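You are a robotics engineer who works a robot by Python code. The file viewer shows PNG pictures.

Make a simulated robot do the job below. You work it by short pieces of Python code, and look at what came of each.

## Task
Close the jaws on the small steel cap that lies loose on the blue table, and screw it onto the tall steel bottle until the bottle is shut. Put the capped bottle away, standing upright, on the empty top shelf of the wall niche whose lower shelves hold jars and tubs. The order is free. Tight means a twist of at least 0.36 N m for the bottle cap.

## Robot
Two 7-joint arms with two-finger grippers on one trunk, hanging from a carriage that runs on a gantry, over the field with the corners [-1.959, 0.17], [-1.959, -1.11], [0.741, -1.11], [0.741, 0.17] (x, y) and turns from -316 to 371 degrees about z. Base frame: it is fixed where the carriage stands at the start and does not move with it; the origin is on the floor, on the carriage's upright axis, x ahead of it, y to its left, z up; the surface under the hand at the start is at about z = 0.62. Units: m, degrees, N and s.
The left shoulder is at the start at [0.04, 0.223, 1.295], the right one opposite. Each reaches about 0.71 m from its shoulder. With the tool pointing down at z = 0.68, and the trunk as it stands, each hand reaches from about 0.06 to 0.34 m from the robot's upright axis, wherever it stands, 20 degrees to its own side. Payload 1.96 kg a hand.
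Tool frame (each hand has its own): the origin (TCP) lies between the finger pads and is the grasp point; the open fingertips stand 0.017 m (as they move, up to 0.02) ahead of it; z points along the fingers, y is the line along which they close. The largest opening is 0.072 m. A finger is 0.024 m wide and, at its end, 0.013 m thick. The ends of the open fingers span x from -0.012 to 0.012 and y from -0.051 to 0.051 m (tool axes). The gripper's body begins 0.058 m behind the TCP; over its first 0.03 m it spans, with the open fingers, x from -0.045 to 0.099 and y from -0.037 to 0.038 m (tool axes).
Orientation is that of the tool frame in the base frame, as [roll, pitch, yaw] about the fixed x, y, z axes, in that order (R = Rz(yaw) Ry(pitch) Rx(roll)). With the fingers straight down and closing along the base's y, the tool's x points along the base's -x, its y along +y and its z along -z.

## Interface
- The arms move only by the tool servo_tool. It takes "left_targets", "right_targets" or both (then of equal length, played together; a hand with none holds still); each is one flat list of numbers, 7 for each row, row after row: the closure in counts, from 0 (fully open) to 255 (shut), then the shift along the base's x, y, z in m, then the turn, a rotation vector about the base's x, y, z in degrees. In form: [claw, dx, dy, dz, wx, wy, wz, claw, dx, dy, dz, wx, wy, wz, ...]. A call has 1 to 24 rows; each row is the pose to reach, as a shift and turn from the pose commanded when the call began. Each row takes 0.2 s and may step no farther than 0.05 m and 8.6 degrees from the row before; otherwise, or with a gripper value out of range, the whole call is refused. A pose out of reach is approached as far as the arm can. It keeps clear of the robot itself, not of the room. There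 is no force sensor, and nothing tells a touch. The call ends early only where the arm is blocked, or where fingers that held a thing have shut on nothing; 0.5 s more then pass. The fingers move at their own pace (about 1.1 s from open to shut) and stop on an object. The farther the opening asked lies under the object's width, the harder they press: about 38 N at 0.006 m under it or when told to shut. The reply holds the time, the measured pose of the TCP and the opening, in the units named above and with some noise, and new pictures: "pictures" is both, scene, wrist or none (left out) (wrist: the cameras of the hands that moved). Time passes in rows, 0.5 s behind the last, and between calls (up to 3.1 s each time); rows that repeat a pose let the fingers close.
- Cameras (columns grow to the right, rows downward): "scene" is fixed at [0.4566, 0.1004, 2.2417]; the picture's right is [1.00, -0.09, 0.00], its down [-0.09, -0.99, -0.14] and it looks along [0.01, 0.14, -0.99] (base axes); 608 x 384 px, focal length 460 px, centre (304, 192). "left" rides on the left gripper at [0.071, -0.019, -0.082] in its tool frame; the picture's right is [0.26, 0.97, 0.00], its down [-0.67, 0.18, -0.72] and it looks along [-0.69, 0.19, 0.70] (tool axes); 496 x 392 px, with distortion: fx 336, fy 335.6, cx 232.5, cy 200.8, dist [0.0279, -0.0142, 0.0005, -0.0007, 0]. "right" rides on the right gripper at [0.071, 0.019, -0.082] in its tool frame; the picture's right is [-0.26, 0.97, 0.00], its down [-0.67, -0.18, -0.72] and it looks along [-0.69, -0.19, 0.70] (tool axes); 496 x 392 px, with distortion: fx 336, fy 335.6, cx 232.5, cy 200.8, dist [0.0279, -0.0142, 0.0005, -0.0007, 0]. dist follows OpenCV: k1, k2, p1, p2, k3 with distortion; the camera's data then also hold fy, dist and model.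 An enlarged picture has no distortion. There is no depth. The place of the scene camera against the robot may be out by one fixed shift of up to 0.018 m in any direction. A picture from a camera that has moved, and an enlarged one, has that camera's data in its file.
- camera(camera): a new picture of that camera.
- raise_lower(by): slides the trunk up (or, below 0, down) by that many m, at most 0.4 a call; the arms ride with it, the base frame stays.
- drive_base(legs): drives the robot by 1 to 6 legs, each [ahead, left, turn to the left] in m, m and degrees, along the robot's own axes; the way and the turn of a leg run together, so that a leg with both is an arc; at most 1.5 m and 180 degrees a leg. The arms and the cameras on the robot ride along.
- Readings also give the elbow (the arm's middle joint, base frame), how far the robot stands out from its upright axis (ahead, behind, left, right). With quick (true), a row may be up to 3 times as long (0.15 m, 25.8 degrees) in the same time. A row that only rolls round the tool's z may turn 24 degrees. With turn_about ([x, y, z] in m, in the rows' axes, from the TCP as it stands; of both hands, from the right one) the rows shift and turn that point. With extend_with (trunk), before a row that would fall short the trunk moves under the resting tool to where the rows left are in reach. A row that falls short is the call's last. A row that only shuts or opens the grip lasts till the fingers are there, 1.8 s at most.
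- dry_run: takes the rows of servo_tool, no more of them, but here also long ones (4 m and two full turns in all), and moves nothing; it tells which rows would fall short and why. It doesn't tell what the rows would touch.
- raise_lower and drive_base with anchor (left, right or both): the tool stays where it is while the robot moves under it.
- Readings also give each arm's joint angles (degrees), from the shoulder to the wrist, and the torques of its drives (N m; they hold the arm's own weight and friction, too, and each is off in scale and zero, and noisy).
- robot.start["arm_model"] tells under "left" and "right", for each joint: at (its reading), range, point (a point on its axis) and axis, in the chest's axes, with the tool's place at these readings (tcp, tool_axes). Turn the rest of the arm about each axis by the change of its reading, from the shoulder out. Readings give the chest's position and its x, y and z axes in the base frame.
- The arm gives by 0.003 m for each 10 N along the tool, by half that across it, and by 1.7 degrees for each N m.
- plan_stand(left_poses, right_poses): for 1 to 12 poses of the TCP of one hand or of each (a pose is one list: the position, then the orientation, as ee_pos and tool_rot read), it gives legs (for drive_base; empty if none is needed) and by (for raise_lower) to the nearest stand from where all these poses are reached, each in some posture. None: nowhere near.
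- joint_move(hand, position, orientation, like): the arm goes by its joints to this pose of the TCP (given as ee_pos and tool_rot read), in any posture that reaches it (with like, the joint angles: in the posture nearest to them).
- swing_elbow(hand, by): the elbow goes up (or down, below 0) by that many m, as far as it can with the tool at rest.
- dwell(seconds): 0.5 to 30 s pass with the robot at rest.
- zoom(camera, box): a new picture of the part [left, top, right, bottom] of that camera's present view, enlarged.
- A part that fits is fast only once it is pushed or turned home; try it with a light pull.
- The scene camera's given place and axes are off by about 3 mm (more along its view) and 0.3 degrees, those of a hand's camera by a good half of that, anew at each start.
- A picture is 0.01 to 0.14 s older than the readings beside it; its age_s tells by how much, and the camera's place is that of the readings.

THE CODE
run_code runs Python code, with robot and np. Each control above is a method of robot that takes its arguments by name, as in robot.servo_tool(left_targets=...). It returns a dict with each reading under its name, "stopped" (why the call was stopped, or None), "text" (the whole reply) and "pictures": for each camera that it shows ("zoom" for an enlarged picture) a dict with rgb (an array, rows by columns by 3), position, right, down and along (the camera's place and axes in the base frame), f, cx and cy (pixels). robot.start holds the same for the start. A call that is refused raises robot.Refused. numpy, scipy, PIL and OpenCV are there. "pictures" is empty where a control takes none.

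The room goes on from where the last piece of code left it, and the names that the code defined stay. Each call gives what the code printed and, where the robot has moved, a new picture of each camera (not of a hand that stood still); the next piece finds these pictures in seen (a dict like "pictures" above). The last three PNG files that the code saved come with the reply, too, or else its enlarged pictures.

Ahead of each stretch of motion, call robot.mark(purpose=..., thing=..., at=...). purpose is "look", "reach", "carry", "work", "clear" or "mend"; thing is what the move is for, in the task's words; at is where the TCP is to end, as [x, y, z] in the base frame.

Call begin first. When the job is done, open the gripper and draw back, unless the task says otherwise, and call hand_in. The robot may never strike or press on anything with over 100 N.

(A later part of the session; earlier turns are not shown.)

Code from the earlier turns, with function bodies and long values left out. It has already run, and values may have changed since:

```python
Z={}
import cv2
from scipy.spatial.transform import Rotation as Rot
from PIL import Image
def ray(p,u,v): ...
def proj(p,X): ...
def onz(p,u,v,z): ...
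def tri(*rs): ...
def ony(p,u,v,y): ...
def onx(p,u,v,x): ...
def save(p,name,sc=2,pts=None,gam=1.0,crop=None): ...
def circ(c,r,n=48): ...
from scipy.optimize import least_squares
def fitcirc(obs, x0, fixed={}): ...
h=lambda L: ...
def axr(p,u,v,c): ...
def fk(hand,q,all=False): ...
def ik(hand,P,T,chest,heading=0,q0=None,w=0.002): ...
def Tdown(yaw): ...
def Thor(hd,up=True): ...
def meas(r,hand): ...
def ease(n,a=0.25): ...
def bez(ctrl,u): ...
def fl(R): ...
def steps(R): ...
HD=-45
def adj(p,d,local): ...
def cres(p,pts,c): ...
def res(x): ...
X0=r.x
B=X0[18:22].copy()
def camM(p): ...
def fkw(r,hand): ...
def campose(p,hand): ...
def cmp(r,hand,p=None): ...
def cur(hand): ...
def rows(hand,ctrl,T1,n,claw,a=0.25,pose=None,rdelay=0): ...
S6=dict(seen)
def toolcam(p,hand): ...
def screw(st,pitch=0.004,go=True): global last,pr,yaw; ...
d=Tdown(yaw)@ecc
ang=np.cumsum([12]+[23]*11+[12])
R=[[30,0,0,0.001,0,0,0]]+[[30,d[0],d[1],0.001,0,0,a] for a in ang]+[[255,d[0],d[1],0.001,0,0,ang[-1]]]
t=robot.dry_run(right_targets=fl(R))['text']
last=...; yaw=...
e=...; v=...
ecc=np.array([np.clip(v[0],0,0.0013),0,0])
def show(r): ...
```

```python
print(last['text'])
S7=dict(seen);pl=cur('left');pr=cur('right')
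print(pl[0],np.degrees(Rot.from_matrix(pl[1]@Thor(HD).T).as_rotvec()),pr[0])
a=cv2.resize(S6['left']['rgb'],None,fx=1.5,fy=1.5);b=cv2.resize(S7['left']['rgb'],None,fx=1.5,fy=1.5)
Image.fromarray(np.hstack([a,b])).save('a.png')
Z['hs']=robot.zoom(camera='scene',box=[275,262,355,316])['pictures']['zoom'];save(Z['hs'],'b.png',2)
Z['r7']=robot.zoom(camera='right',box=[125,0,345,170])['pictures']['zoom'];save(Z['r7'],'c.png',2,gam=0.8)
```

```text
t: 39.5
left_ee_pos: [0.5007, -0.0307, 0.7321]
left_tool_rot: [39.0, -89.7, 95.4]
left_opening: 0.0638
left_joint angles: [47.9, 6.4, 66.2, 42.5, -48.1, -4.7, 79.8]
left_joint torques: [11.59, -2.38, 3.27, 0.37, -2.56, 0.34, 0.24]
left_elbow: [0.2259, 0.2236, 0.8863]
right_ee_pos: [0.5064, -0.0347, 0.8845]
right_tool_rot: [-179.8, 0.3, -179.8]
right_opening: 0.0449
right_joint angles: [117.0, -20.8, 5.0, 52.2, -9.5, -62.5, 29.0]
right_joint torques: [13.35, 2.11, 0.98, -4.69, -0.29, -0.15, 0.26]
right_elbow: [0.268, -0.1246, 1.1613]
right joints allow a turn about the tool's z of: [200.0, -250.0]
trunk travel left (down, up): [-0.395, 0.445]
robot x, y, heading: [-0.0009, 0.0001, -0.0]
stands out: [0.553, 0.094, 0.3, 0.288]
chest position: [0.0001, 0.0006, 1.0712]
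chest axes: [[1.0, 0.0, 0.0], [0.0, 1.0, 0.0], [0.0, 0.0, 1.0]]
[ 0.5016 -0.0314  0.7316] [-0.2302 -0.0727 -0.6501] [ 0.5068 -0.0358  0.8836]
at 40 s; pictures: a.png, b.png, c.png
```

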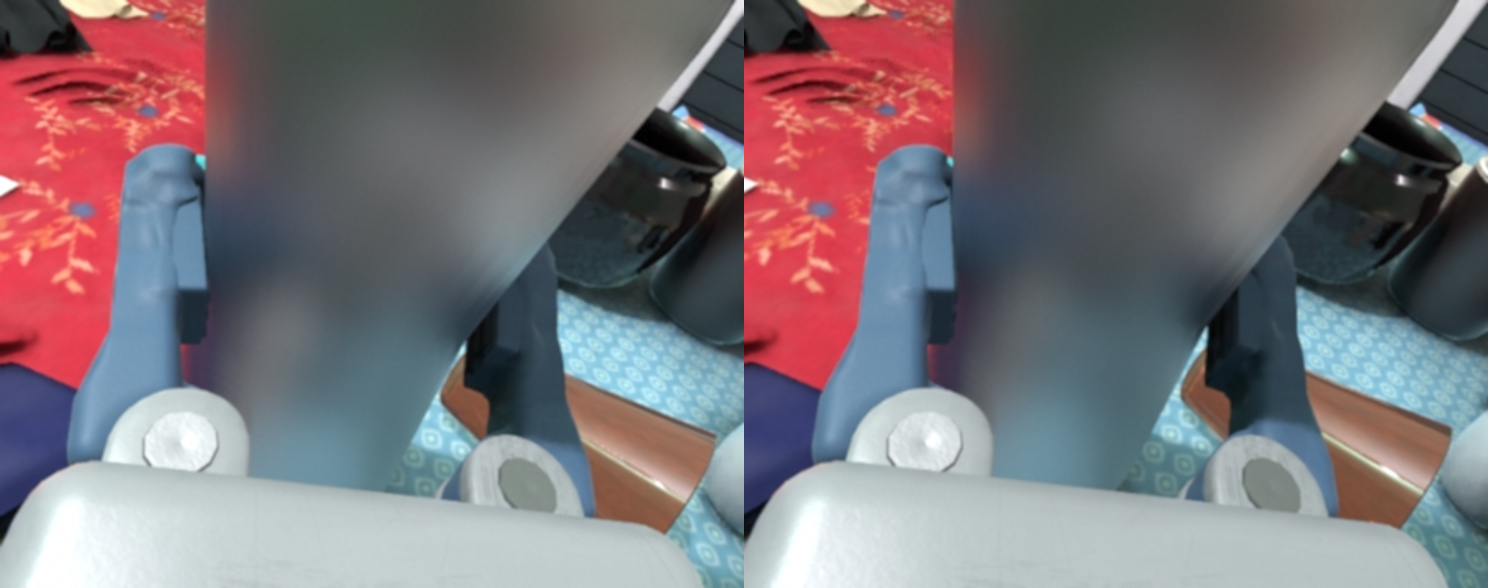

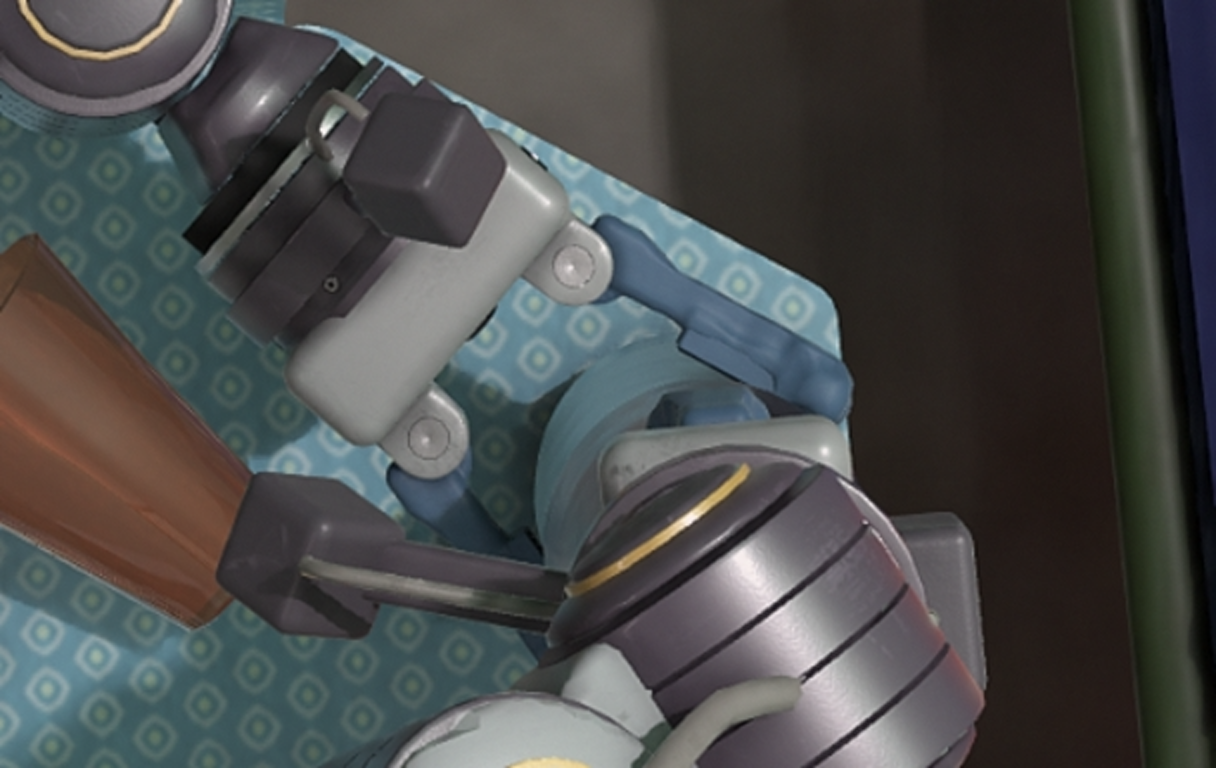

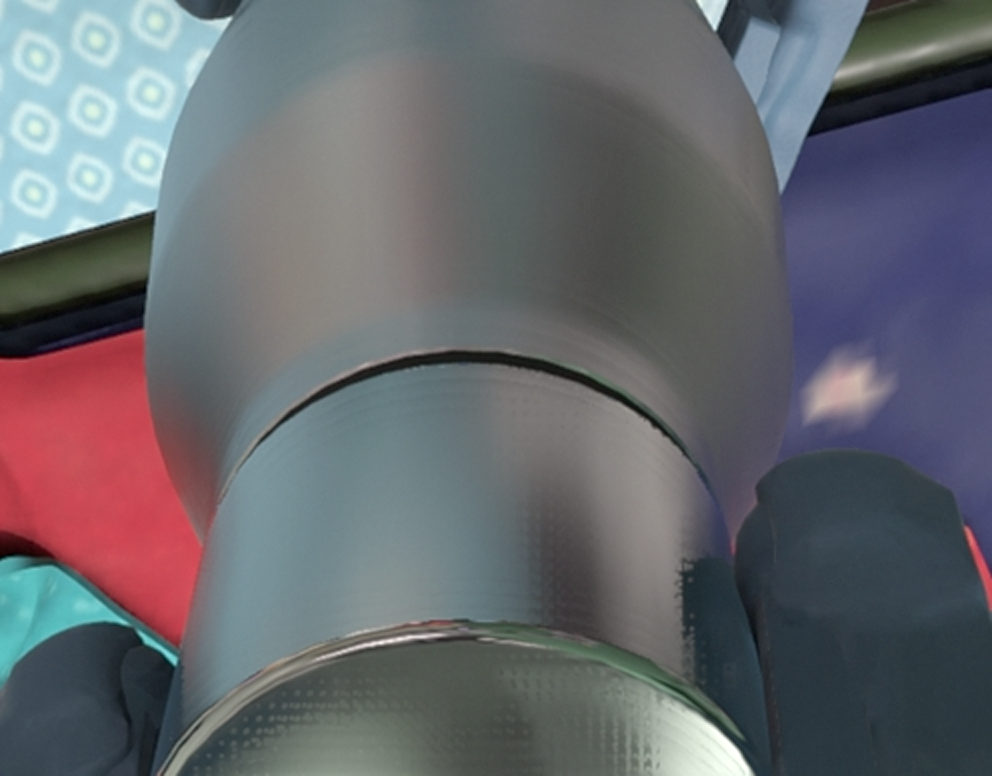

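```python
from scipy.ndimage import gaussian_filter
def edges(p):
    im=gaussian_filter(p['rgb'].astype(float),(1,0.8,0));g=np.linalg.norm(np.gradient(im,axis=1),axis=2)
    L=[(130+np.argmax(g[v,130:150]),v) for v in [5,20,45,60,80,95]]
    R=[]
    for v,u0 in [(85,425),(110,405),(165,366),(265,293),(285,280),(305,268),(318,260)]:
        R.append((u0-14+np.argmax(g[v,u0-14:u0+8]),v))
    return L,R
prof_z=[0.62,0.636,0.66,0.683,0.703,0.72,0.732,0.743,0.754,0.768,0.785,0.81]
prof_r=[0.036,0.0368,0.0368,0.0351,0.0336,0.0323,0.032,0.0326,0.0331,0.0338,0.0347,0.0343]
for nm,p in [('S6',S6['left']),('S7',S7['left'])]:
    L,R=edges(p);print(nm,L,R)
    def rs_(x):
        o=[]
        for uv in L+R:
            oo,d=ray(p,*uv);zs=np.arange(0.62,0.80,0.002);P=oo+d*((zs-oo[2])/d[2])[:,None]
            o.append(np.min(np.linalg.norm(P[:,:2]-x[:2]-np.outer(zs-0.731,x[2:]),axis=1)-np.interp(zs,prof_z,prof_r))*1000)
        return o
    r=least_squares(rs_,[B[0],B[1],0,0]);P,T=campose(p,'left');print(r.x,np.round(r.fun,1),'tool',T.T@(np.r_[r.x[:2],0.731]-P))
for p,pts in [(Z['bot2'],h([(353,340),(570,119),(420,176),(366,262),(490,133)])),(Z['hs'],h([(534,490),(548,425),(585,372),(640,338),(672,331)]))]:
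    print(fitcirc([(adj(p,X0[:6],False),pts)],B,{'z':0.64,'r':0.0368}))
```

```text
S6 [(np.int64(136), 5), (np.int64(136), 20), (np.int64(136), 45), (np.int64(136), 60), (np.int64(136), 80), (np.int64(136), 95)] [(np.int64(426), 85), (np.int64(404), 110), (np.int64(360), 165), (np.int64(293), 265), (np.int64(279), 285), (np.int64(268), 305), (np.int64(266), 318)]
[ 0.5065 -0.0358  0.0072 -0.009 ] [ 0.1  0.1  0.1 -0.  -0.1 -0.2  0.4 -0.1 -0.3  0.5 -0.6 -0.8  1. ] tool [-0.0008  0.0006  0.0043]
S7 [(np.int64(139), 5), (np.int64(139), 20), (np.int64(139), 45), (np.int64(139), 60), (np.int64(139), 80), (np.int64(138), 95)] [(np.int64(413), 85), (np.int64(393), 110), (np.int64(364), 165), (np.int64(291), 265), (np.int64(273), 285), (np.int64(267), 305), (np.int64(267), 318)]
[ 0.5051 -0.0353  0.024  -0.05  ] [ 0.3  0.2 -0.  -0.2 -0.4 -0.3 -0.5 -0.8  1.7  0.5 -2.2 -0.7  1.8] tool [-0.0007  0.0002  0.0052]
(array([ 0.5074, -0.0329,  0.64  ,  0.0368]), np.float64(0.17486660484255706))
(array([ 0.5087, -0.0378,  0.64  ,  0.0368]), np.float64(0.1459993443407133))
at 40 s; pictures: none, as the robot has not moved
```

```python
def tight(R,L=None):
    global last,yaw,pl,pr
    kw={'right_targets':fl(R)}
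    if L is not None:kw['left_targets']=fl(L)
    last=robot.servo_tool(**kw);yaw+=R[-1][6];show(last)
    pr=cur('right');pl=cur('left')
    print(yaw,pr[0],'lag',np.degrees(Rot.from_matrix(Tdown(yaw)@pr[1].T).as_rotvec()),'| L',pl[0],np.degrees(Rot.from_matrix(pl[1]@Thor(HD).T).as_rotvec()))
robot.mark(purpose='work',thing='tighten the small steel cap on the tall steel bottle',at=[0.506,-0.035,0.882])
tight([[255,0,0,-0.002,0,0,0],[255,0,0,-0.0045,0,0,0],[255,0,0,-0.0045,0,0,-3],[255,0,0,-0.0045,0,0,-7]])
Z['s8']=robot.zoom(camera='right',box=[150,30,320,165])['pictures']['zoom'];save(Z['s8'],'a.png',2,gam=0.8)
```

```text
t 40.7 None R [0.5081, -0.0355, 0.8845] 0.0449 J7 33.1 [8.56, 1.24, 0.92, -3.03, 0.16, 0.14, 0.49] 
   L [0.501, -0.0308, 0.732] 0.0638 [10.13, -2.22, 2.98, 0.3, -2.4, 0.55, -0.03]
-7.0 [ 0.5084 -0.0362  0.8839] lag [ 0.235   0.2377 -0.9688] | L [ 0.503  -0.0303  0.7312] [-0.233   0.0617 -0.8556]
at 41 s; pictures: scene, right, left, a.png
```

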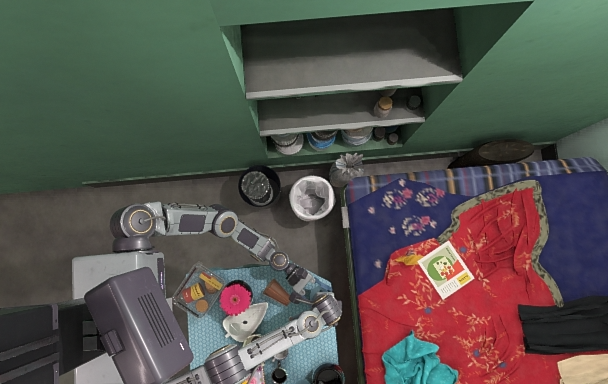

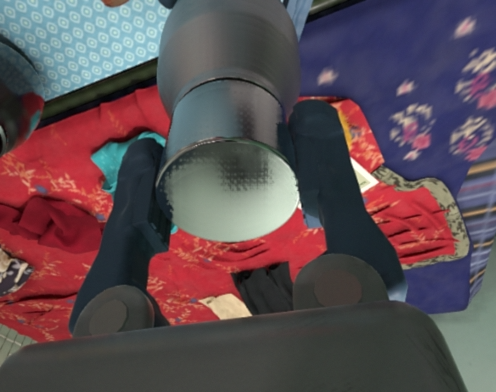

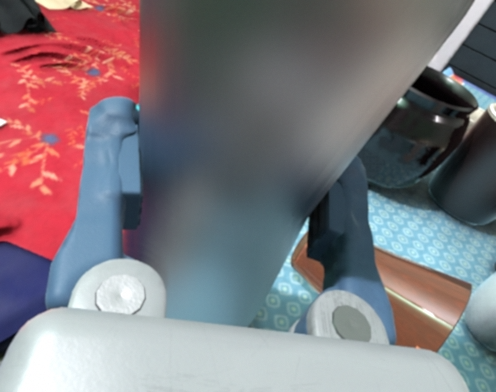

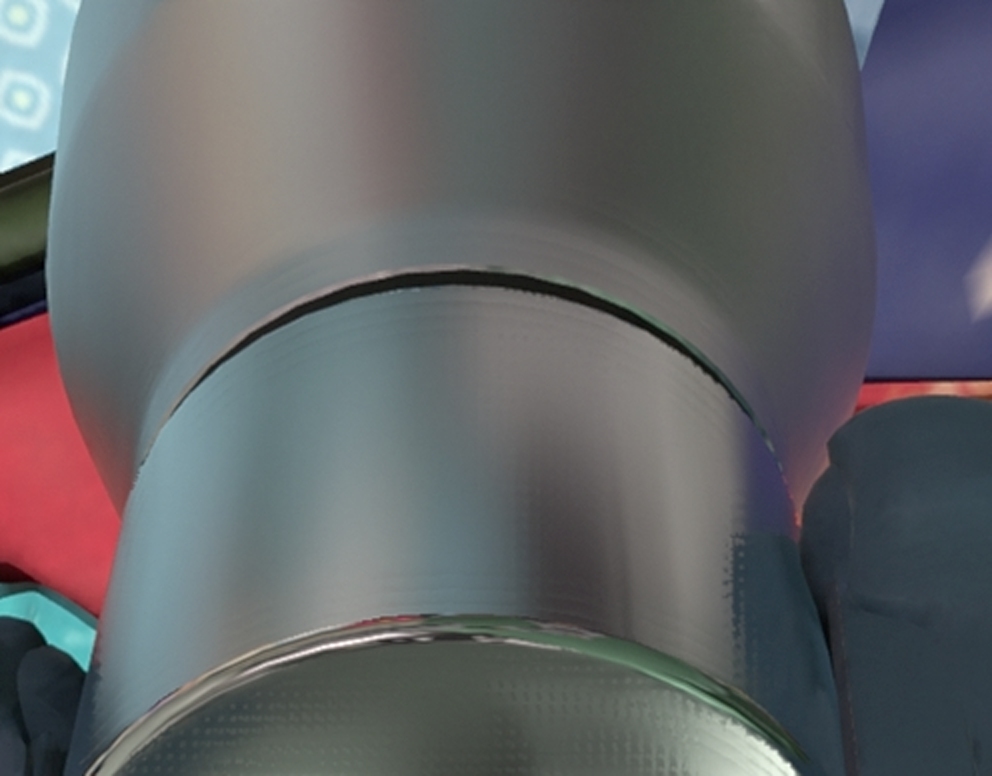

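```python
tight([[255,0,0,0,0,0,-3]])
```

```text
t 41.3 None R [0.508, -0.035, 0.8846] 0.0449 J7 35.0 [9.32, 0.83, 1.25, -2.81, 0.08, 0.21, 0.53] 
   L [0.5008, -0.0305, 0.7321] 0.0638 [11.42, -2.4, 2.47, 0.99, -2.4, 0.55, -0.12]
-10.0 [ 0.5083 -0.0349  0.883 ] lag [ 0.2651  0.1849 -1.0947] | L [ 0.5016 -0.0312  0.7308] [-0.3386  0.0195 -1.0973]
at 41 s; pictures: scene, left
```

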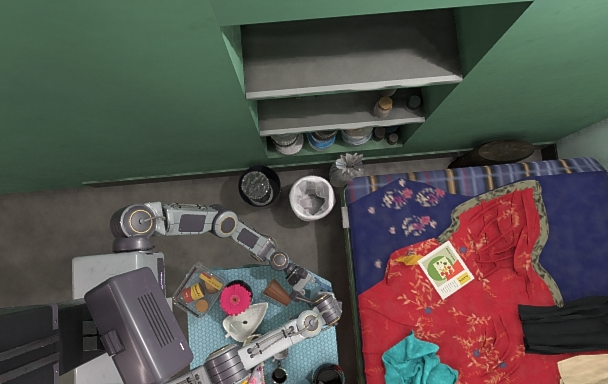

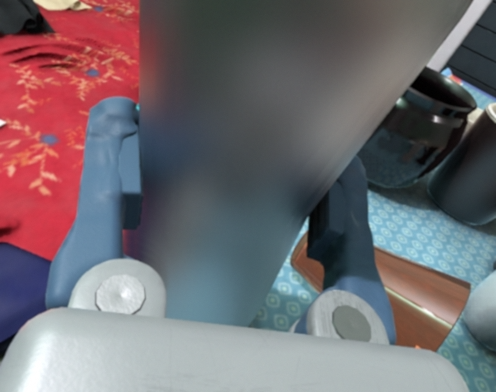

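```python
pr=cur('right');P0=pr[0]-[0,0,0.0045]
RR=rows('right',[P0+[0,0,0.09],P0+[-0.02,-0.02,0.09],[0.31,-0.24,0.96]],None,11,0,0.35,pose=(P0,pr[1]))
RR=np.vstack([np.zeros(7),RR]);print(steps(RR),RR[:5])
t=robot.dry_run(right_targets=fl(RR))['text'];print(t)
if t.startswith('every row'):
    robot.mark(purpose='clear',thing='small steel cap',at=[0.31,-0.24,0.96])
    last=robot.servo_tool(right_targets=fl(RR));print(last['text'])
    S8={'left':robot.camera(camera='left')['pictures']['left']};print(edges(S8['left']))
    pl=cur('left');print(pl[0],np.degrees(Rot.from_matrix(pl[1]@Thor(HD).T).as_rotvec()))
    Z['hs2']=robot.zoom(camera='scene',box=[275,262,355,316])['pictures']['zoom'];save(Z['hs2'],'b.png',2);save(S8['left'],'a.png',1)
```

```text
(np.float64(0.047530179200144226), np.float64(0.0)) [[ 0.      0.      0.      0.      0.      0.      0.    ]
 [ 0.     -0.     -0.      0.0062  0.      0.      0.    ]
 [ 0.     -0.0008 -0.0008  0.0248  0.      0.      0.    ]
 [ 0.     -0.0068 -0.007   0.0542  0.      0.      0.    ]
 [ 0.     -0.0313 -0.0321  0.0773  0.      0.      0.    ]]
every row is in reach
t: 44.5
left_ee_pos: [0.5039, -0.0311, 0.7314]
left_tool_rot: [-34.7, -90.0, 169.7]
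left_opening: 0.0638
left_joint angles: [47.8, 6.0, 66.3, 42.1, -47.9, -4.3, 79.6]
left_joint torques: [10.04, -2.73, 2.58, 0.83, -2.92, -0.28, 0.07]
left_elbow: [0.2251, 0.2253, 0.8896]
right_ee_pos: [0.3081, -0.2378, 0.9606]
right_tool_rot: [179.8, 0.3, 170.1]
right_opening: 0.0721
right_joint angles: [169.5, -8.6, -10.9, 130.5, -13.5, -39.7, 9.3]
right_joint torques: [5.71, 0.08, -1.3, -3.93, 0.11, -0.06, -0.05]
right_elbow: [0.1148, -0.1892, 1.3193]
right joints allow a turn about the tool's z of: [160.0, -110.0]
trunk travel left (down, up): [-0.395, 0.445]
robot x, y, heading: [-0.0009, 0.0001, -0.0]
stands out: [0.548, 0.094, 0.298, 0.291]
chest position: [0.0002, 0.0006, 1.0714]
chest axes: [[1.0, 0.0, 0.0], [0.0, 1.0, 0.0], [0.0, 0.0, 1.0]]
([(np.int64(139), 5), (np.int64(139), 20), (np.int64(139), 45), (np.int64(139), 60), (np.int64(139), 80), (np.int64(138), 95)], [(np.int64(411), 85), (np.int64(391), 110), (np.int64(363), 165), (np.int64(293), 265), (np.int64(272), 285), (np.int64(268), 305), (np.int64(266), 318)])
[ 0.5027 -0.0315  0.7309] [-0.0405 -0.0748 -0.0291]
at 44 s; pictures: scene, right, left, b.png, a.png
```

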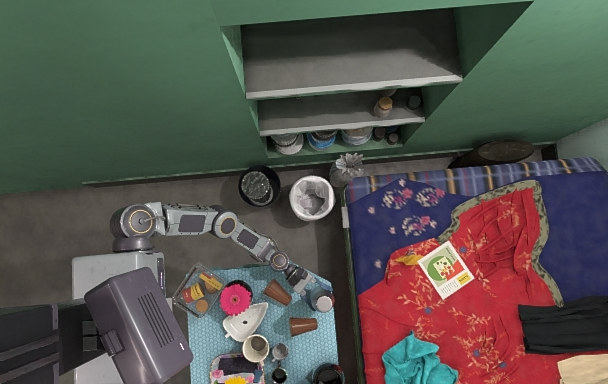

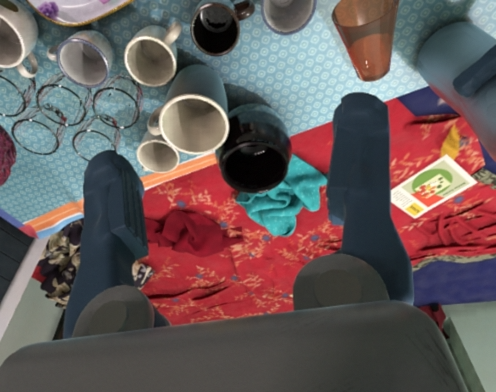

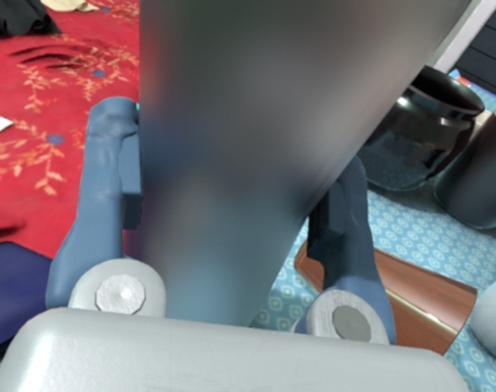

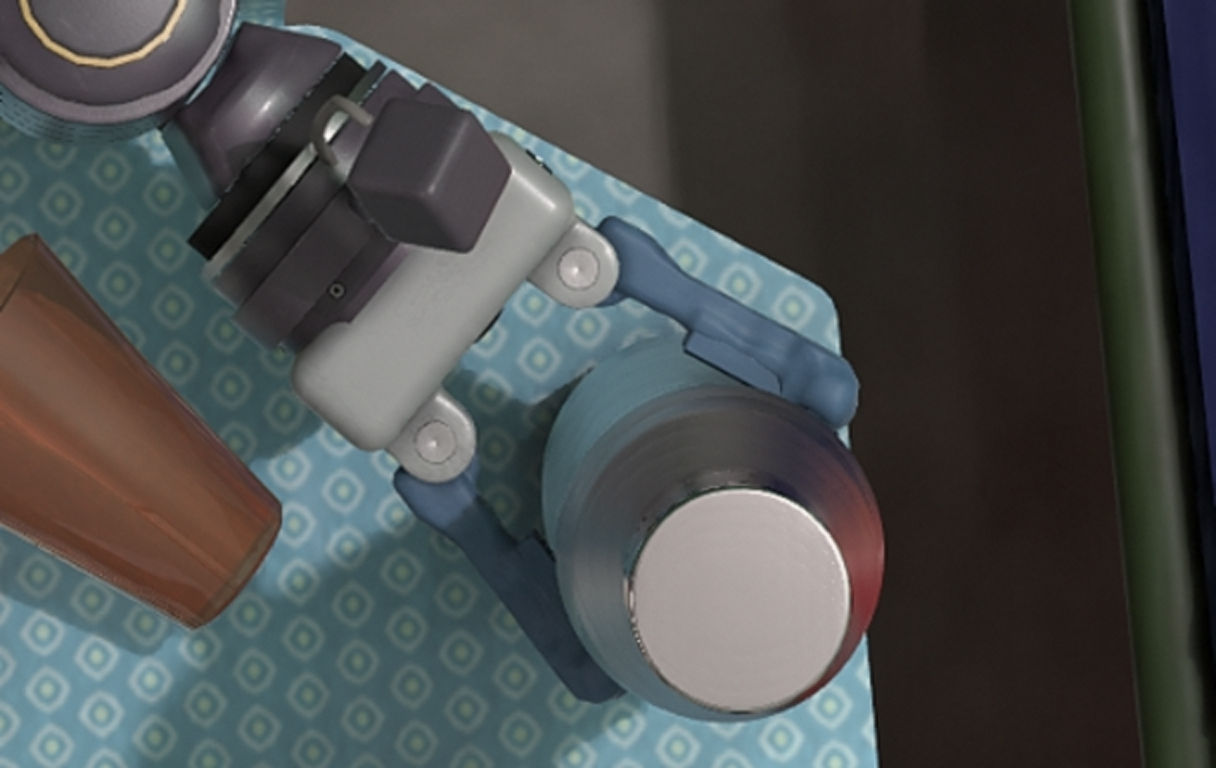

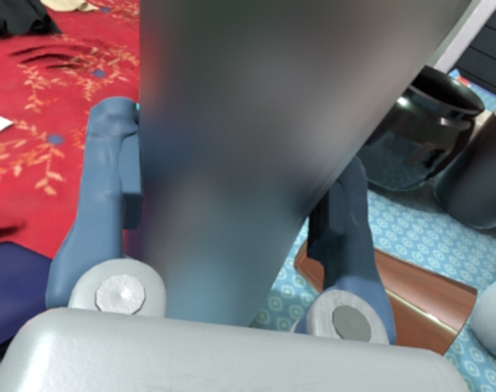

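```python
As=lambda p:adj(p,X0[:6],False)
top=fitcirc([(As(Z['hs2']),h([(628,600),(740,486),(853,600),(741,714),(661,520),(820,520),(820,680),(661,680)]))],B,{'z':0.8905})[0]
base=fitcirc([(As(Z['hs2']),h([(541,490),(553,425),(590,372),(640,339),(672,332)]))],B,{'z':0.64,'r':0.0368})[0]
print(top,base,'tilt deg',np.degrees((top[:2]-base[:2])/0.25),'tool',pl[1].T@(base[:3]+(top[:3]-base[:3])*0.091/0.25-pl[0]))
print('shelf front right', tri(ray(As(Z['shS']),282,238),ray(Z['shL'],127,292)),tri(ray(As(Z['shS']),280,221),ray(Z['shL'],141,293)))
X,_=tri(ray(As(Z['shS']),282,238),ray(Z['shL'],127,292))
print('left front',onz(As(Z['shS2']),205,293,X[2]),'top',ony(As(Z['shS']),494,2,X[1]),ony(As(Z['shS2']),125,77,X[1]))
robot.mark(purpose='carry',thing='capped steel bottle',at=[0.58,0.62,1.186])
last=robot.servo_tool(left_targets=fl([[255,0,0,z,0,0,0] for z in [0.004,0.012,0.02,0.024]]));show(last)
p=robot.camera(camera='left')['pictures']['left'];print(edges(p),cur('left')[0])
Z['hs3']=robot.zoom(camera='scene',box=[275,262,355,316])['pictures']['zoom'];save(Z['hs3'],'b.png',2)
```

```text
[ 0.5101 -0.0387  0.8905  0.0225] [ 0.5102 -0.0377  0.64    0.0368] tilt deg [-0.0307 -0.2127] tool [ 0.0003 -0.0006  0.0099]
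shelf front right (array([0.9249, 0.526 , 1.0692]), [0.001, 0.001]) (array([0.9261, 0.5431, 1.0668]), [0.0012, 0.0012])
left front [0.3495 0.5247 1.0692] top [0.9249 0.526  1.4545] [0.3488 0.526  1.4581]
t 45.7 None R [0.3077, -0.2381, 0.9604] 0.0721 J7 9.4 [6.49, 0.25, -1.25, -3.89, -0.02, 0.02, -0.03] 
   L [0.5025, -0.0323, 0.7541] 0.0638 [11.64, -1.62, 3.83, 1.52, -3.5, -0.44, -0.04]
([(np.int64(139), 5), (np.int64(139), 20), (np.int64(139), 45), (np.int64(139), 60), (np.int64(139), 80), (np.int64(139), 95)], [(np.int64(420), 85), (np.int64(392), 110), (np.int64(363), 165), (np.int64(287), 265), (np.int64(280), 285), (np.int64(268), 305), (np.int64(255), 318)]) [ 0.5035 -0.0317  0.7549]
at 46 s; pictures: scene, left, b.png
```

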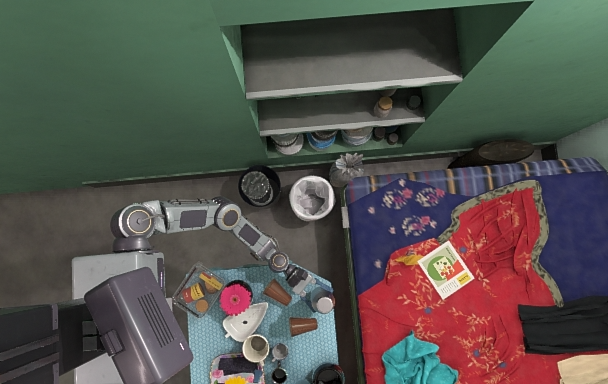

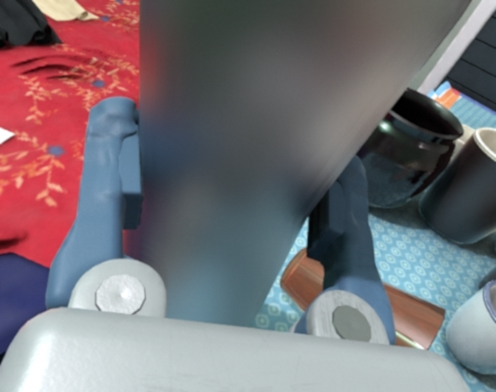

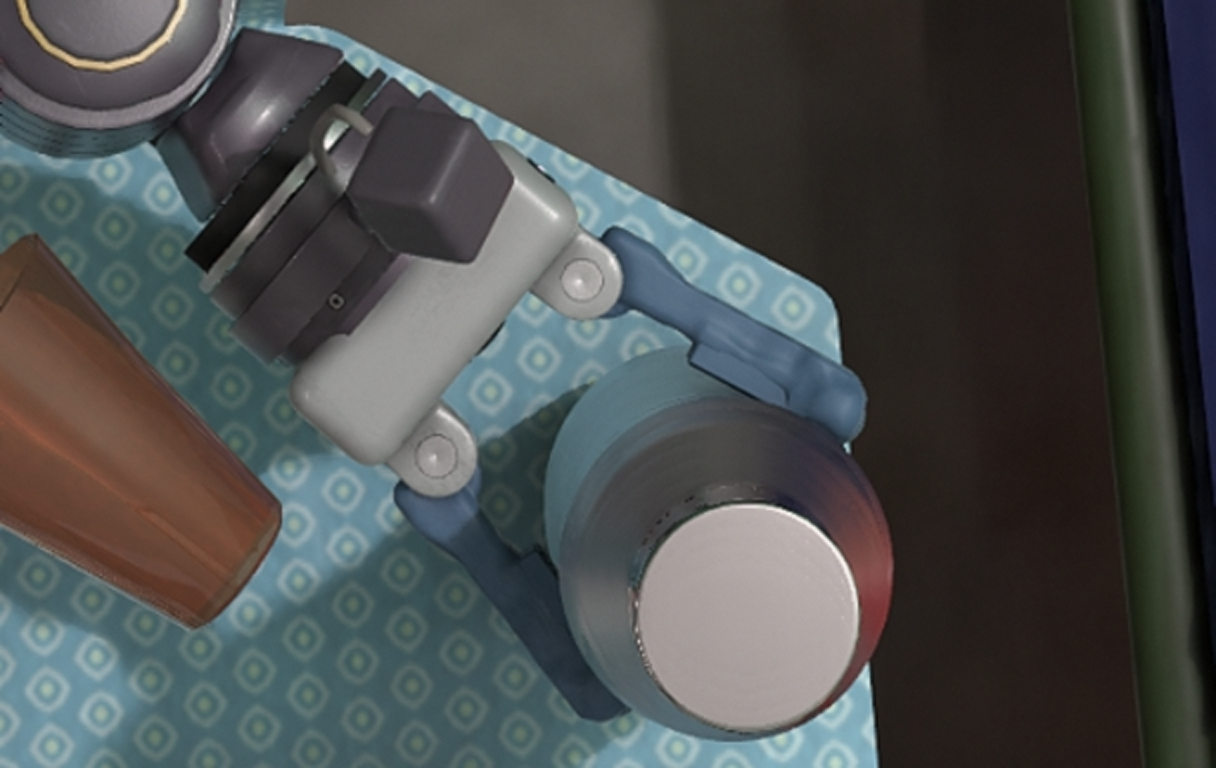

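```python
pl=cur('left')
RL=rows('left',[pl[0]+[0,0,0.10],[0.395,0.144,0.865]],Thor(20),13,255,0.35,pose=pl)
print(steps(RL));t=robot.dry_run(left_targets=fl(RL))['text'];print(t)
if t.startswith('every row'):
    last=robot.servo_tool(left_targets=fl(RL));print(last['text'])
    p=robot.camera(camera='left')['pictures']['left'];print(edges(p),cur('left')[0])
```

```text
(np.float64(0.030505804150963507), np.float64(7.692826184551098))
every row is in reach
t: 48.6
left_ee_pos: [0.3943, 0.1443, 0.8652]
left_tool_rot: [83.8, -89.5, 116.3]
left_opening: 0.0638
left_joint angles: [4.0, 8.1, 120.1, 114.3, -82.8, 10.3, -17.5]
left_joint torques: [5.12, -2.67, 0.54, 6.26, 1.12, -1.64, 0.0]
left_elbow: [0.0735, 0.2369, 0.8126]
right_ee_pos: [0.3056, -0.2386, 0.9597]
right_tool_rot: [180.0, 0.1, 170.1]
right_opening: 0.0721
right_joint angles: [169.5, -8.7, -10.9, 130.5, -13.5, -39.8, 9.3]
right_joint torques: [5.93, 0.07, -1.1, -3.76, 0.05, 0.06, 0.0]
right_elbow: [0.1148, -0.1892, 1.3193]
left joints allow a turn about the tool's z of: [150.0, -190.0]
trunk travel left (down, up): [-0.395, 0.445]
robot x, y, heading: [-0.0009, 0.0001, -0.0]
stands out: [0.425, 0.094, 0.303, 0.292]
chest position: [-0.0011, -0.0003, 1.0717]
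chest axes: [[1.0, 0.0, -0.0001], [0.0, 1.0, -0.0001], [0.0001, 0.0001, 1.0]]
([(np.int64(139), 5), (np.int64(139), 20), (np.int64(139), 45), (np.int64(139), 60), (np.int64(139), 80), (np.int64(139), 95)], [(np.int64(417), 85), (np.int64(391), 110), (np.int64(363), 165), (np.int64(283), 265), (np.int64(273), 285), (np.int64(263), 305), (np.int64(254), 318)]) [0.3938 0.1433 0.8644]
at 49 s; pictures: scene, left
```

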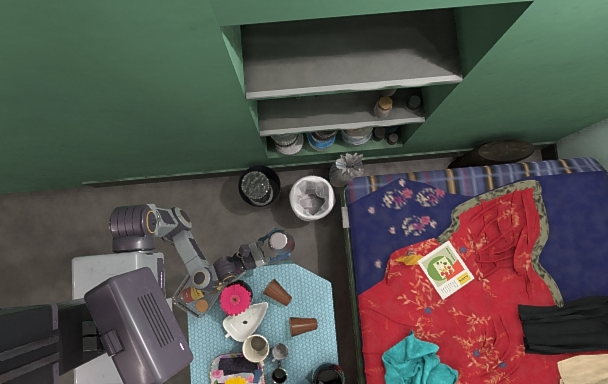

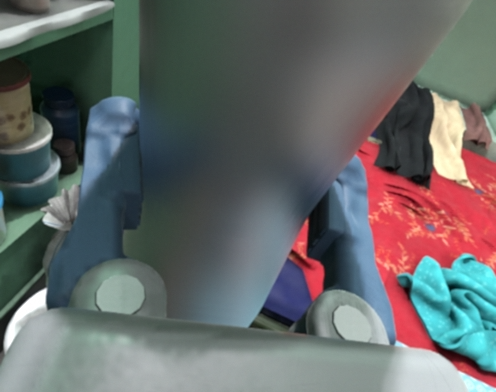

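```python
a20=Thor(20)[:,2]
print(robot.dry_run(left_targets=fl([[255,*(a20*d),0,0,0] for d in np.linspace(0.02,0.21,10)]+[[255,*(a20*0.21+[0,0,-0.04]),0,0,0]]))['text'])
last=robot.raise_lower(by=0.35);show(last)
p=robot.camera(camera='left')['pictures']['left'];print(edges(p)[0],cur('left')[0])
Z['tab']=robot.zoom(camera='scene',box=[160,250,360,384])['pictures']['zoom'];save(Z['tab'],'a.png',1)
th=np.radians(70);v=Rot.from_euler('z',-th/2).apply([0.58,-0.01,0])/(np.sin(th/2)/(th/2));print(v)
if last['left_opening']>0.062:
    last=robot.drive_base(legs=[[float(v[0]),float(v[1]),70]]);print(last['text'])
```

```text
every row is in reach
t 53.5 None R [0.3058, -0.2397, 1.3085] 0.0721 J7 9.3 [6.67, 0.07, -1.03, -3.9, -0.03, 0.01, -0.04] 
   L [0.3941, 0.1458, 1.2143] 0.0638 [5.64, -2.49, 0.0, 6.79, 1.1, -1.62, -0.02]
[(np.int64(139), 5), (np.int64(139), 20), (np.int64(139), 45), (np.int64(139), 60), (np.int64(139), 80), (np.int64(139), 95)] [0.3938 0.1452 1.2146]
[ 0.4999 -0.363   0.    ]
t: 57.2
left_ee_pos: [0.5632, 0.4263, 1.2146]
left_tool_rot: [-6.6, -89.8, -80.4]
left_opening: 0.0638
left_joint angles: [3.8, 8.1, 120.1, 114.2, -82.7, 10.0, -17.8]
left_joint torques: [5.13, -2.53, 0.56, 6.33, 1.07, -1.63, 0.01]
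left_elbow: [0.3796, 0.1423, 1.1612]
right_ee_pos: [0.9028, 0.2287, 1.3107]
right_tool_rot: [-179.9, 0.1, -117.1]
right_opening: 0.0721
right_joint angles: [169.4, -9.0, -11.3, 130.5, -14.0, -39.7, 9.4]
right_joint torques: [6.72, 0.45, -1.23, -3.76, 0.0, 0.09, -0.03]
right_elbow: [0.7948, 0.0597, 1.6722]
trunk travel left (down, up): [-0.745, 0.095]
robot x, y, heading: [0.5844, 0.0068, 72.7]
stands out: [0.426, 0.094, 0.303, 0.292]
chest position: [0.584, 0.0072, 1.4228]
chest axes: [[0.296, 0.9552, 0.0], [-0.9552, 0.296, -0.0001], [-0.0001, 0.0, 1.0]]
cut short: leg 1
at 57 s; pictures: scene, right, left, a.png
```

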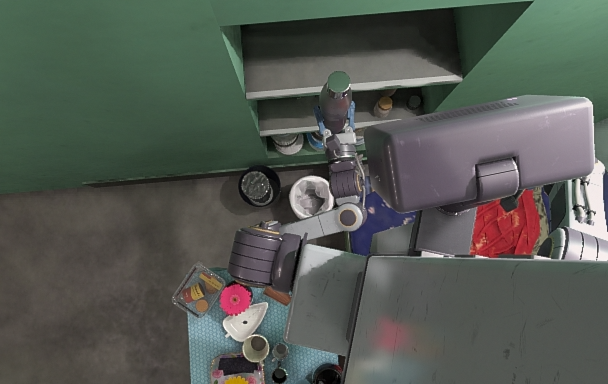

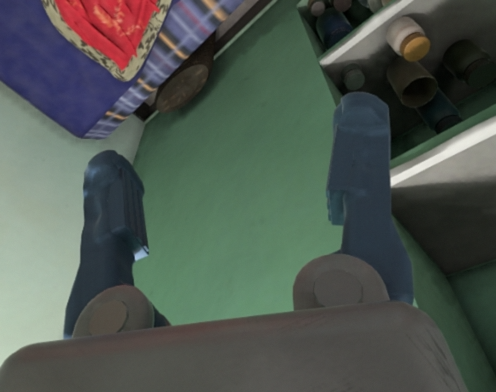

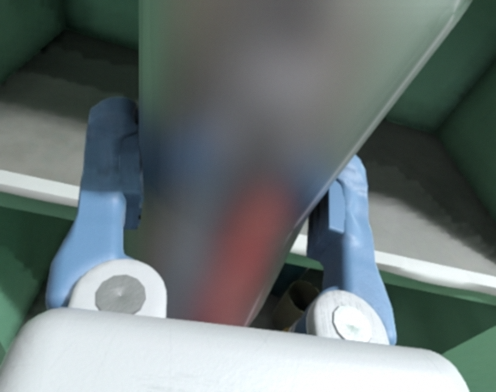

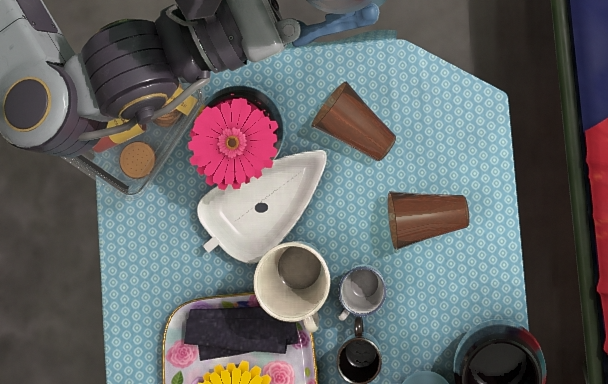

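```python
print(last['stopped']);S9=dict(seen);pl=cur('left');print(pl[0],np.degrees(Rot.from_matrix(pl[1]@Thor(92.7).T).as_rotvec()))
Z['e1']=robot.zoom(camera='left',box=[0,10,150,230])['pictures']['zoom']
Z['e2']=robot.zoom(camera='left',box=[300,110,496,320])['pictures']['zoom']
Z['e3']=robot.zoom(camera='scene',box=[270,50,400,140])['pictures']['zoom']
xs=np.linspace(0.3495,0.925,60)
ln=[np.c_[xs,0*xs+0.5255,0*xs+1.069],np.c_[xs,0*xs+0.5425,0*xs+1.069],np.c_[xs,0*xs+0.825,0*xs+1.069]]
ys=np.linspace(0.5255,0.825,30);ln+=[np.c_[0*ys+0.3495,ys,0*ys+1.069],np.c_[0*ys+0.925,ys,0*ys+1.069]]
save(Z['e1'],'a.png',2,ln,0.7);save(Z['e2'],'b.png',2,ln,0.7);save(As(Z['e3']),'c.png',2,ln,0.8)
```

```text
None
[0.5614 0.4262 1.2156] [ 0.2045 -0.044   0.0782]
at 57 s; pictures: a.png, b.png, c.png
```

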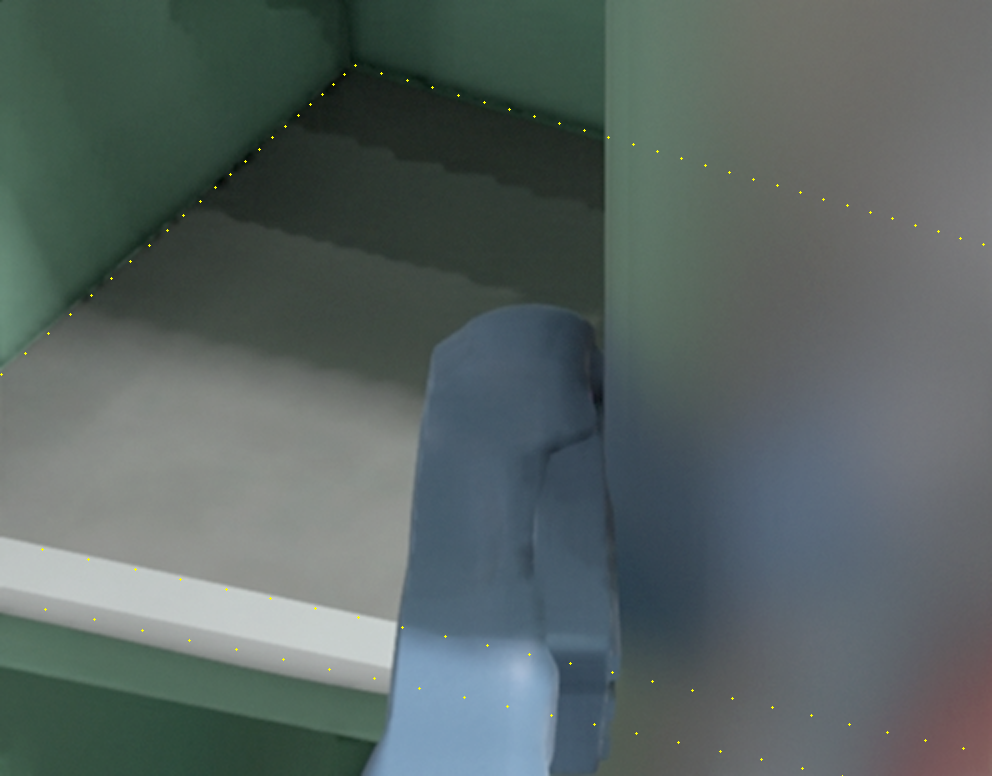

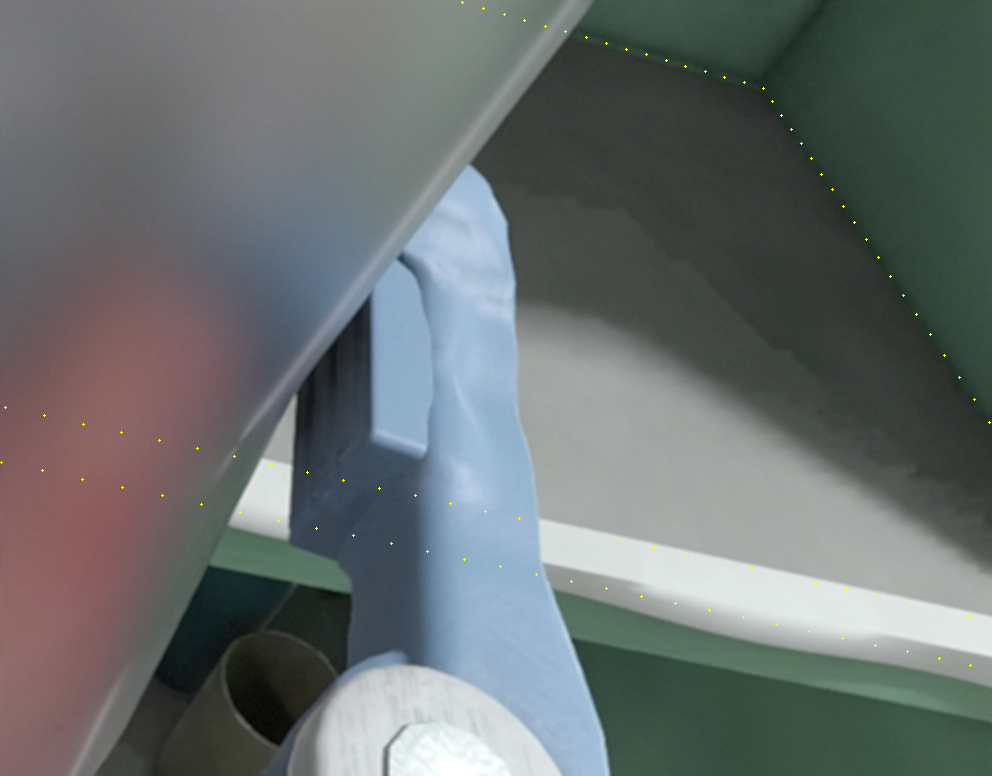

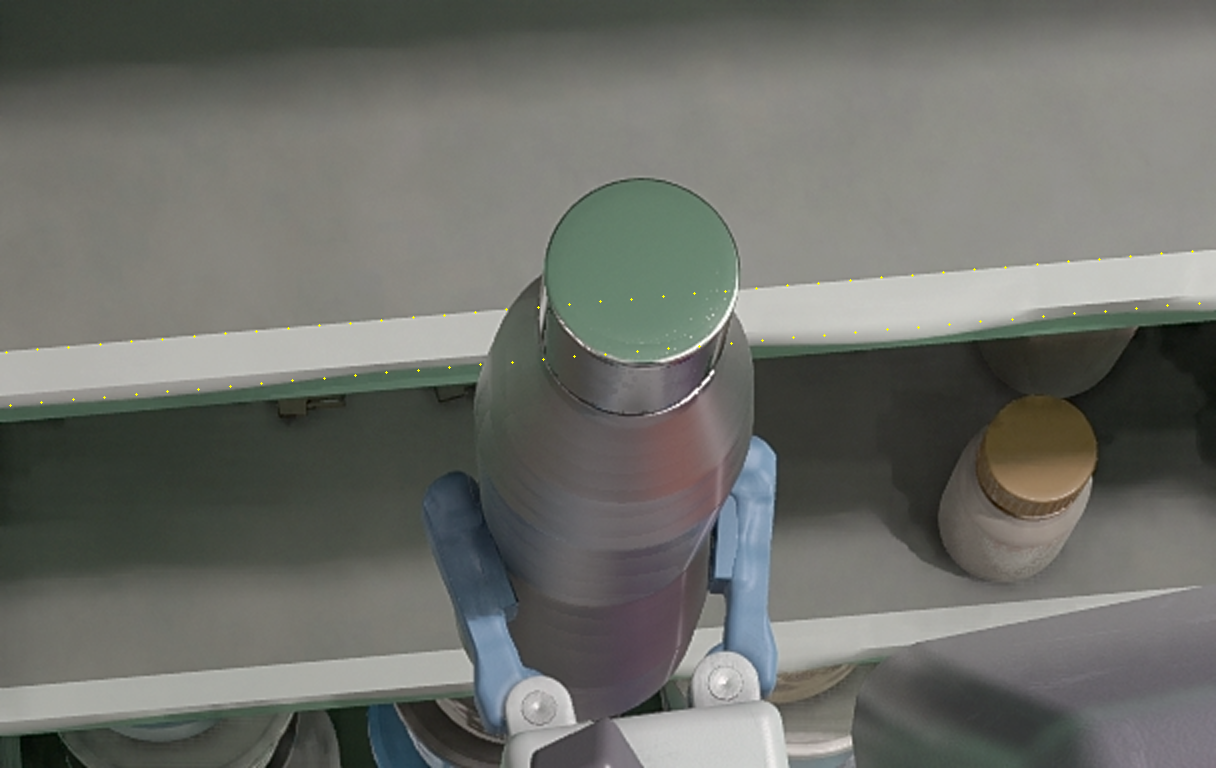

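```python
aN=Thor(92.7)[:,2];P0=pl[0];P1=P0+aN*0.19;P1[2]=1.186
RL=rows('left',[P0+aN*0.19,P0+aN*0.19,P1],None,11,255,0.4,pose=pl)
RL=np.vstack([RL]+[RL[-1]+[0,0,0,-d,0,0,0] for d in [0.0025,0.005,0.007]]);print(RL[:,1:4]+P0)
t=robot.dry_run(left_targets=fl(RL))['text'];print(t)
if t.startswith('every row'):
    robot.mark(purpose='carry',thing='capped steel bottle',at=[float(P1[0]),float(P1[1]),1.18])
    last=robot.servo_tool(left_targets=fl(RL));print(last['text'])
    pl=cur('left');print(pl[0],np.degrees(Rot.from_matrix(pl[1]@Thor(92.7).T).as_rotvec()))
    Z['e4']=robot.zoom(camera='scene',box=[270,0,400,110])['pictures']['zoom'];save(Z['e4'],'a.png',2,gam=0.8)
```

```text
[[0.5612 0.4298 1.2156]
 [0.5607 0.4405 1.2156]
 [0.5598 0.4584 1.2156]
 [0.5587 0.4833 1.2156]
 [0.5572 0.5141 1.2154]
 [0.5557 0.5455 1.2149]
 [0.5543 0.5762 1.2136]
 [0.5531 0.6008 1.2101]
 [0.5525 0.6146 1.2001]
 [0.5524 0.616  1.1895]
 [0.5524 0.616  1.186 ]
 [0.5524 0.616  1.1835]
 [0.5524 0.616  1.181 ]
 [0.5524 0.616  1.179 ]]
every row is in reach
t: 60.3
left_ee_pos: [0.5546, 0.6149, 1.1817]
left_tool_rot: [-40.8, -89.7, -46.3]
left_opening: 0.0638
left_joint angles: [32.6, 13.7, 123.0, 68.3, -60.4, 25.9, 25.7]
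left_joint torques: [6.87, -1.44, 1.41, 3.05, -0.11, 0.35, 0.24]
left_elbow: [0.3896, 0.2695, 1.2132]
right_ee_pos: [0.9025, 0.2296, 1.3106]
right_tool_rot: [-180.0, 0.1, -117.1]
right_opening: 0.0721
right_joint angles: [169.3, -9.0, -11.3, 130.5, -14.0, -39.6, 9.4]
right_joint torques: [5.88, 0.69, -1.55, -3.95, 0.02, 0.11, -0.05]
right_elbow: [0.7968, 0.0618, 1.6725]
left joints allow a turn about the tool's z of: [360.0, -160.0]
trunk travel left (down, up): [-0.745, 0.095]
robot x, y, heading: [0.5847, 0.007, 72.7]
stands out: [0.604, 0.094, 0.337, 0.292]
chest position: [0.5843, 0.0076, 1.4231]
chest axes: [[0.2957, 0.9553, 0.0002], [-0.9553, 0.2957, 0.0002], [0.0001, -0.0003, 1.0]]
[0.554  0.6147 1.1806] [0.3073 0.1663 0.1527]
at 60 s; pictures: scene, left, a.png
```

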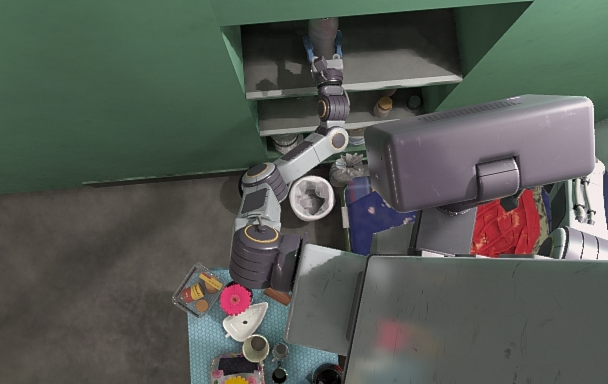

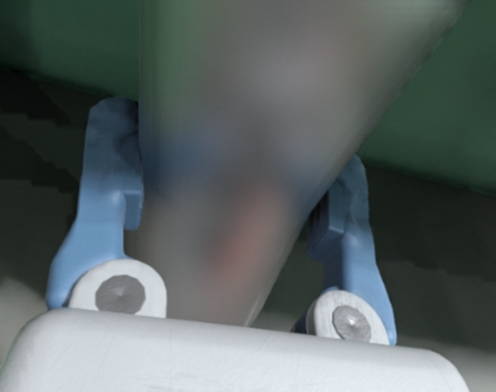

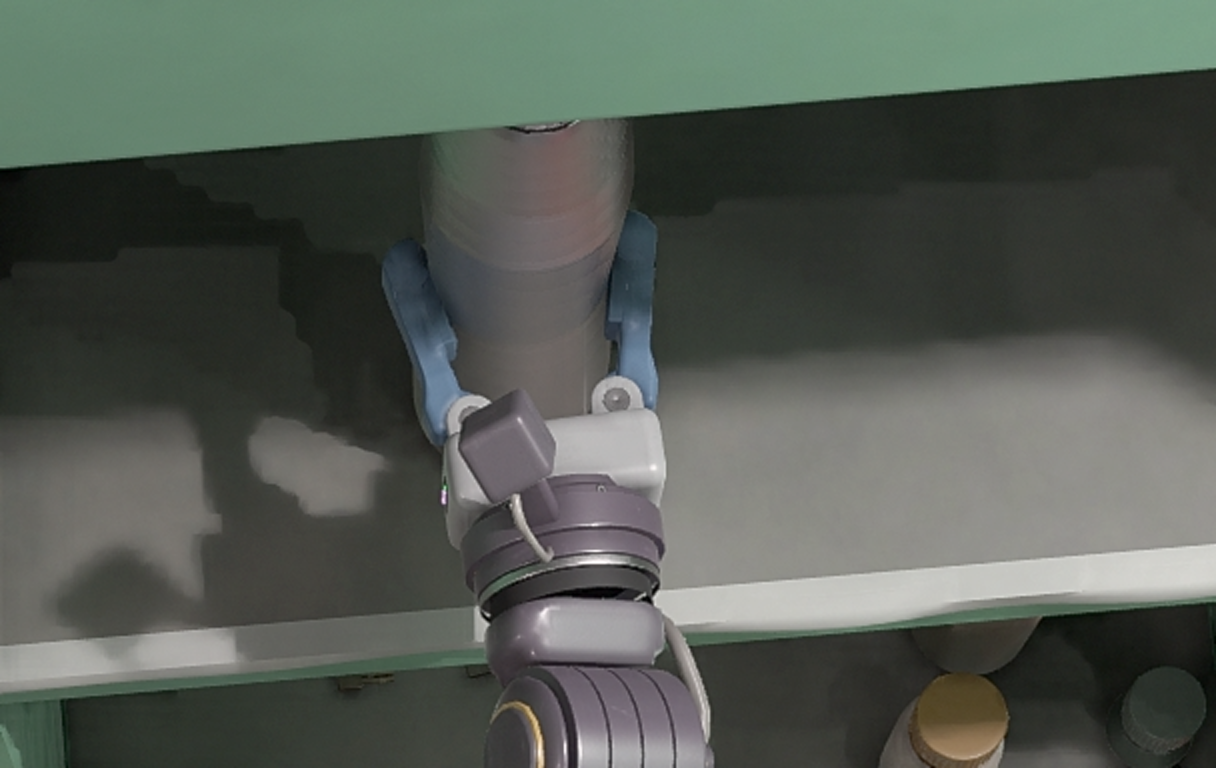

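```python
P1=pl[0]-aN*0.19
RL=np.vstack([np.zeros(7),rows('left',[P1],None,10,0,0.45,pose=pl)])
t=robot.dry_run(left_targets=fl(RL))['text'];print(t)
if t.startswith('every row'):
    robot.mark(purpose='clear',thing='capped steel bottle',at=[float(x) for x in P1])
    last=robot.servo_tool(left_targets=fl(RL));show(last)
    Z['f1']=robot.zoom(camera='scene',box=[270,0,400,110])['pictures']['zoom'];save(Z['f1'],'a.png',2,gam=0.8)
    Z['f2']=robot.zoom(camera='scene',box=[160,250,360,384])['pictures']['zoom'];save(Z['f2'],'b.png',1)
    save(robot.camera(camera='left')['pictures']['left'],'c.png',2,gam=0.7)
```

```text
every row is in reach
t 63.4 None R [0.9025, 0.2293, 1.3106] 0.0721 J7 9.4 [6.87, -0.07, -1.08, -3.82, -0.01, 0.02, -0.01] 
   L [0.5616, 0.4266, 1.1788] 0.0718 [3.89, -2.78, 0.03, 6.62, 0.57, -1.29, -0.06]
at 63 s; pictures: scene, left, a.png, b.png, c.png
```

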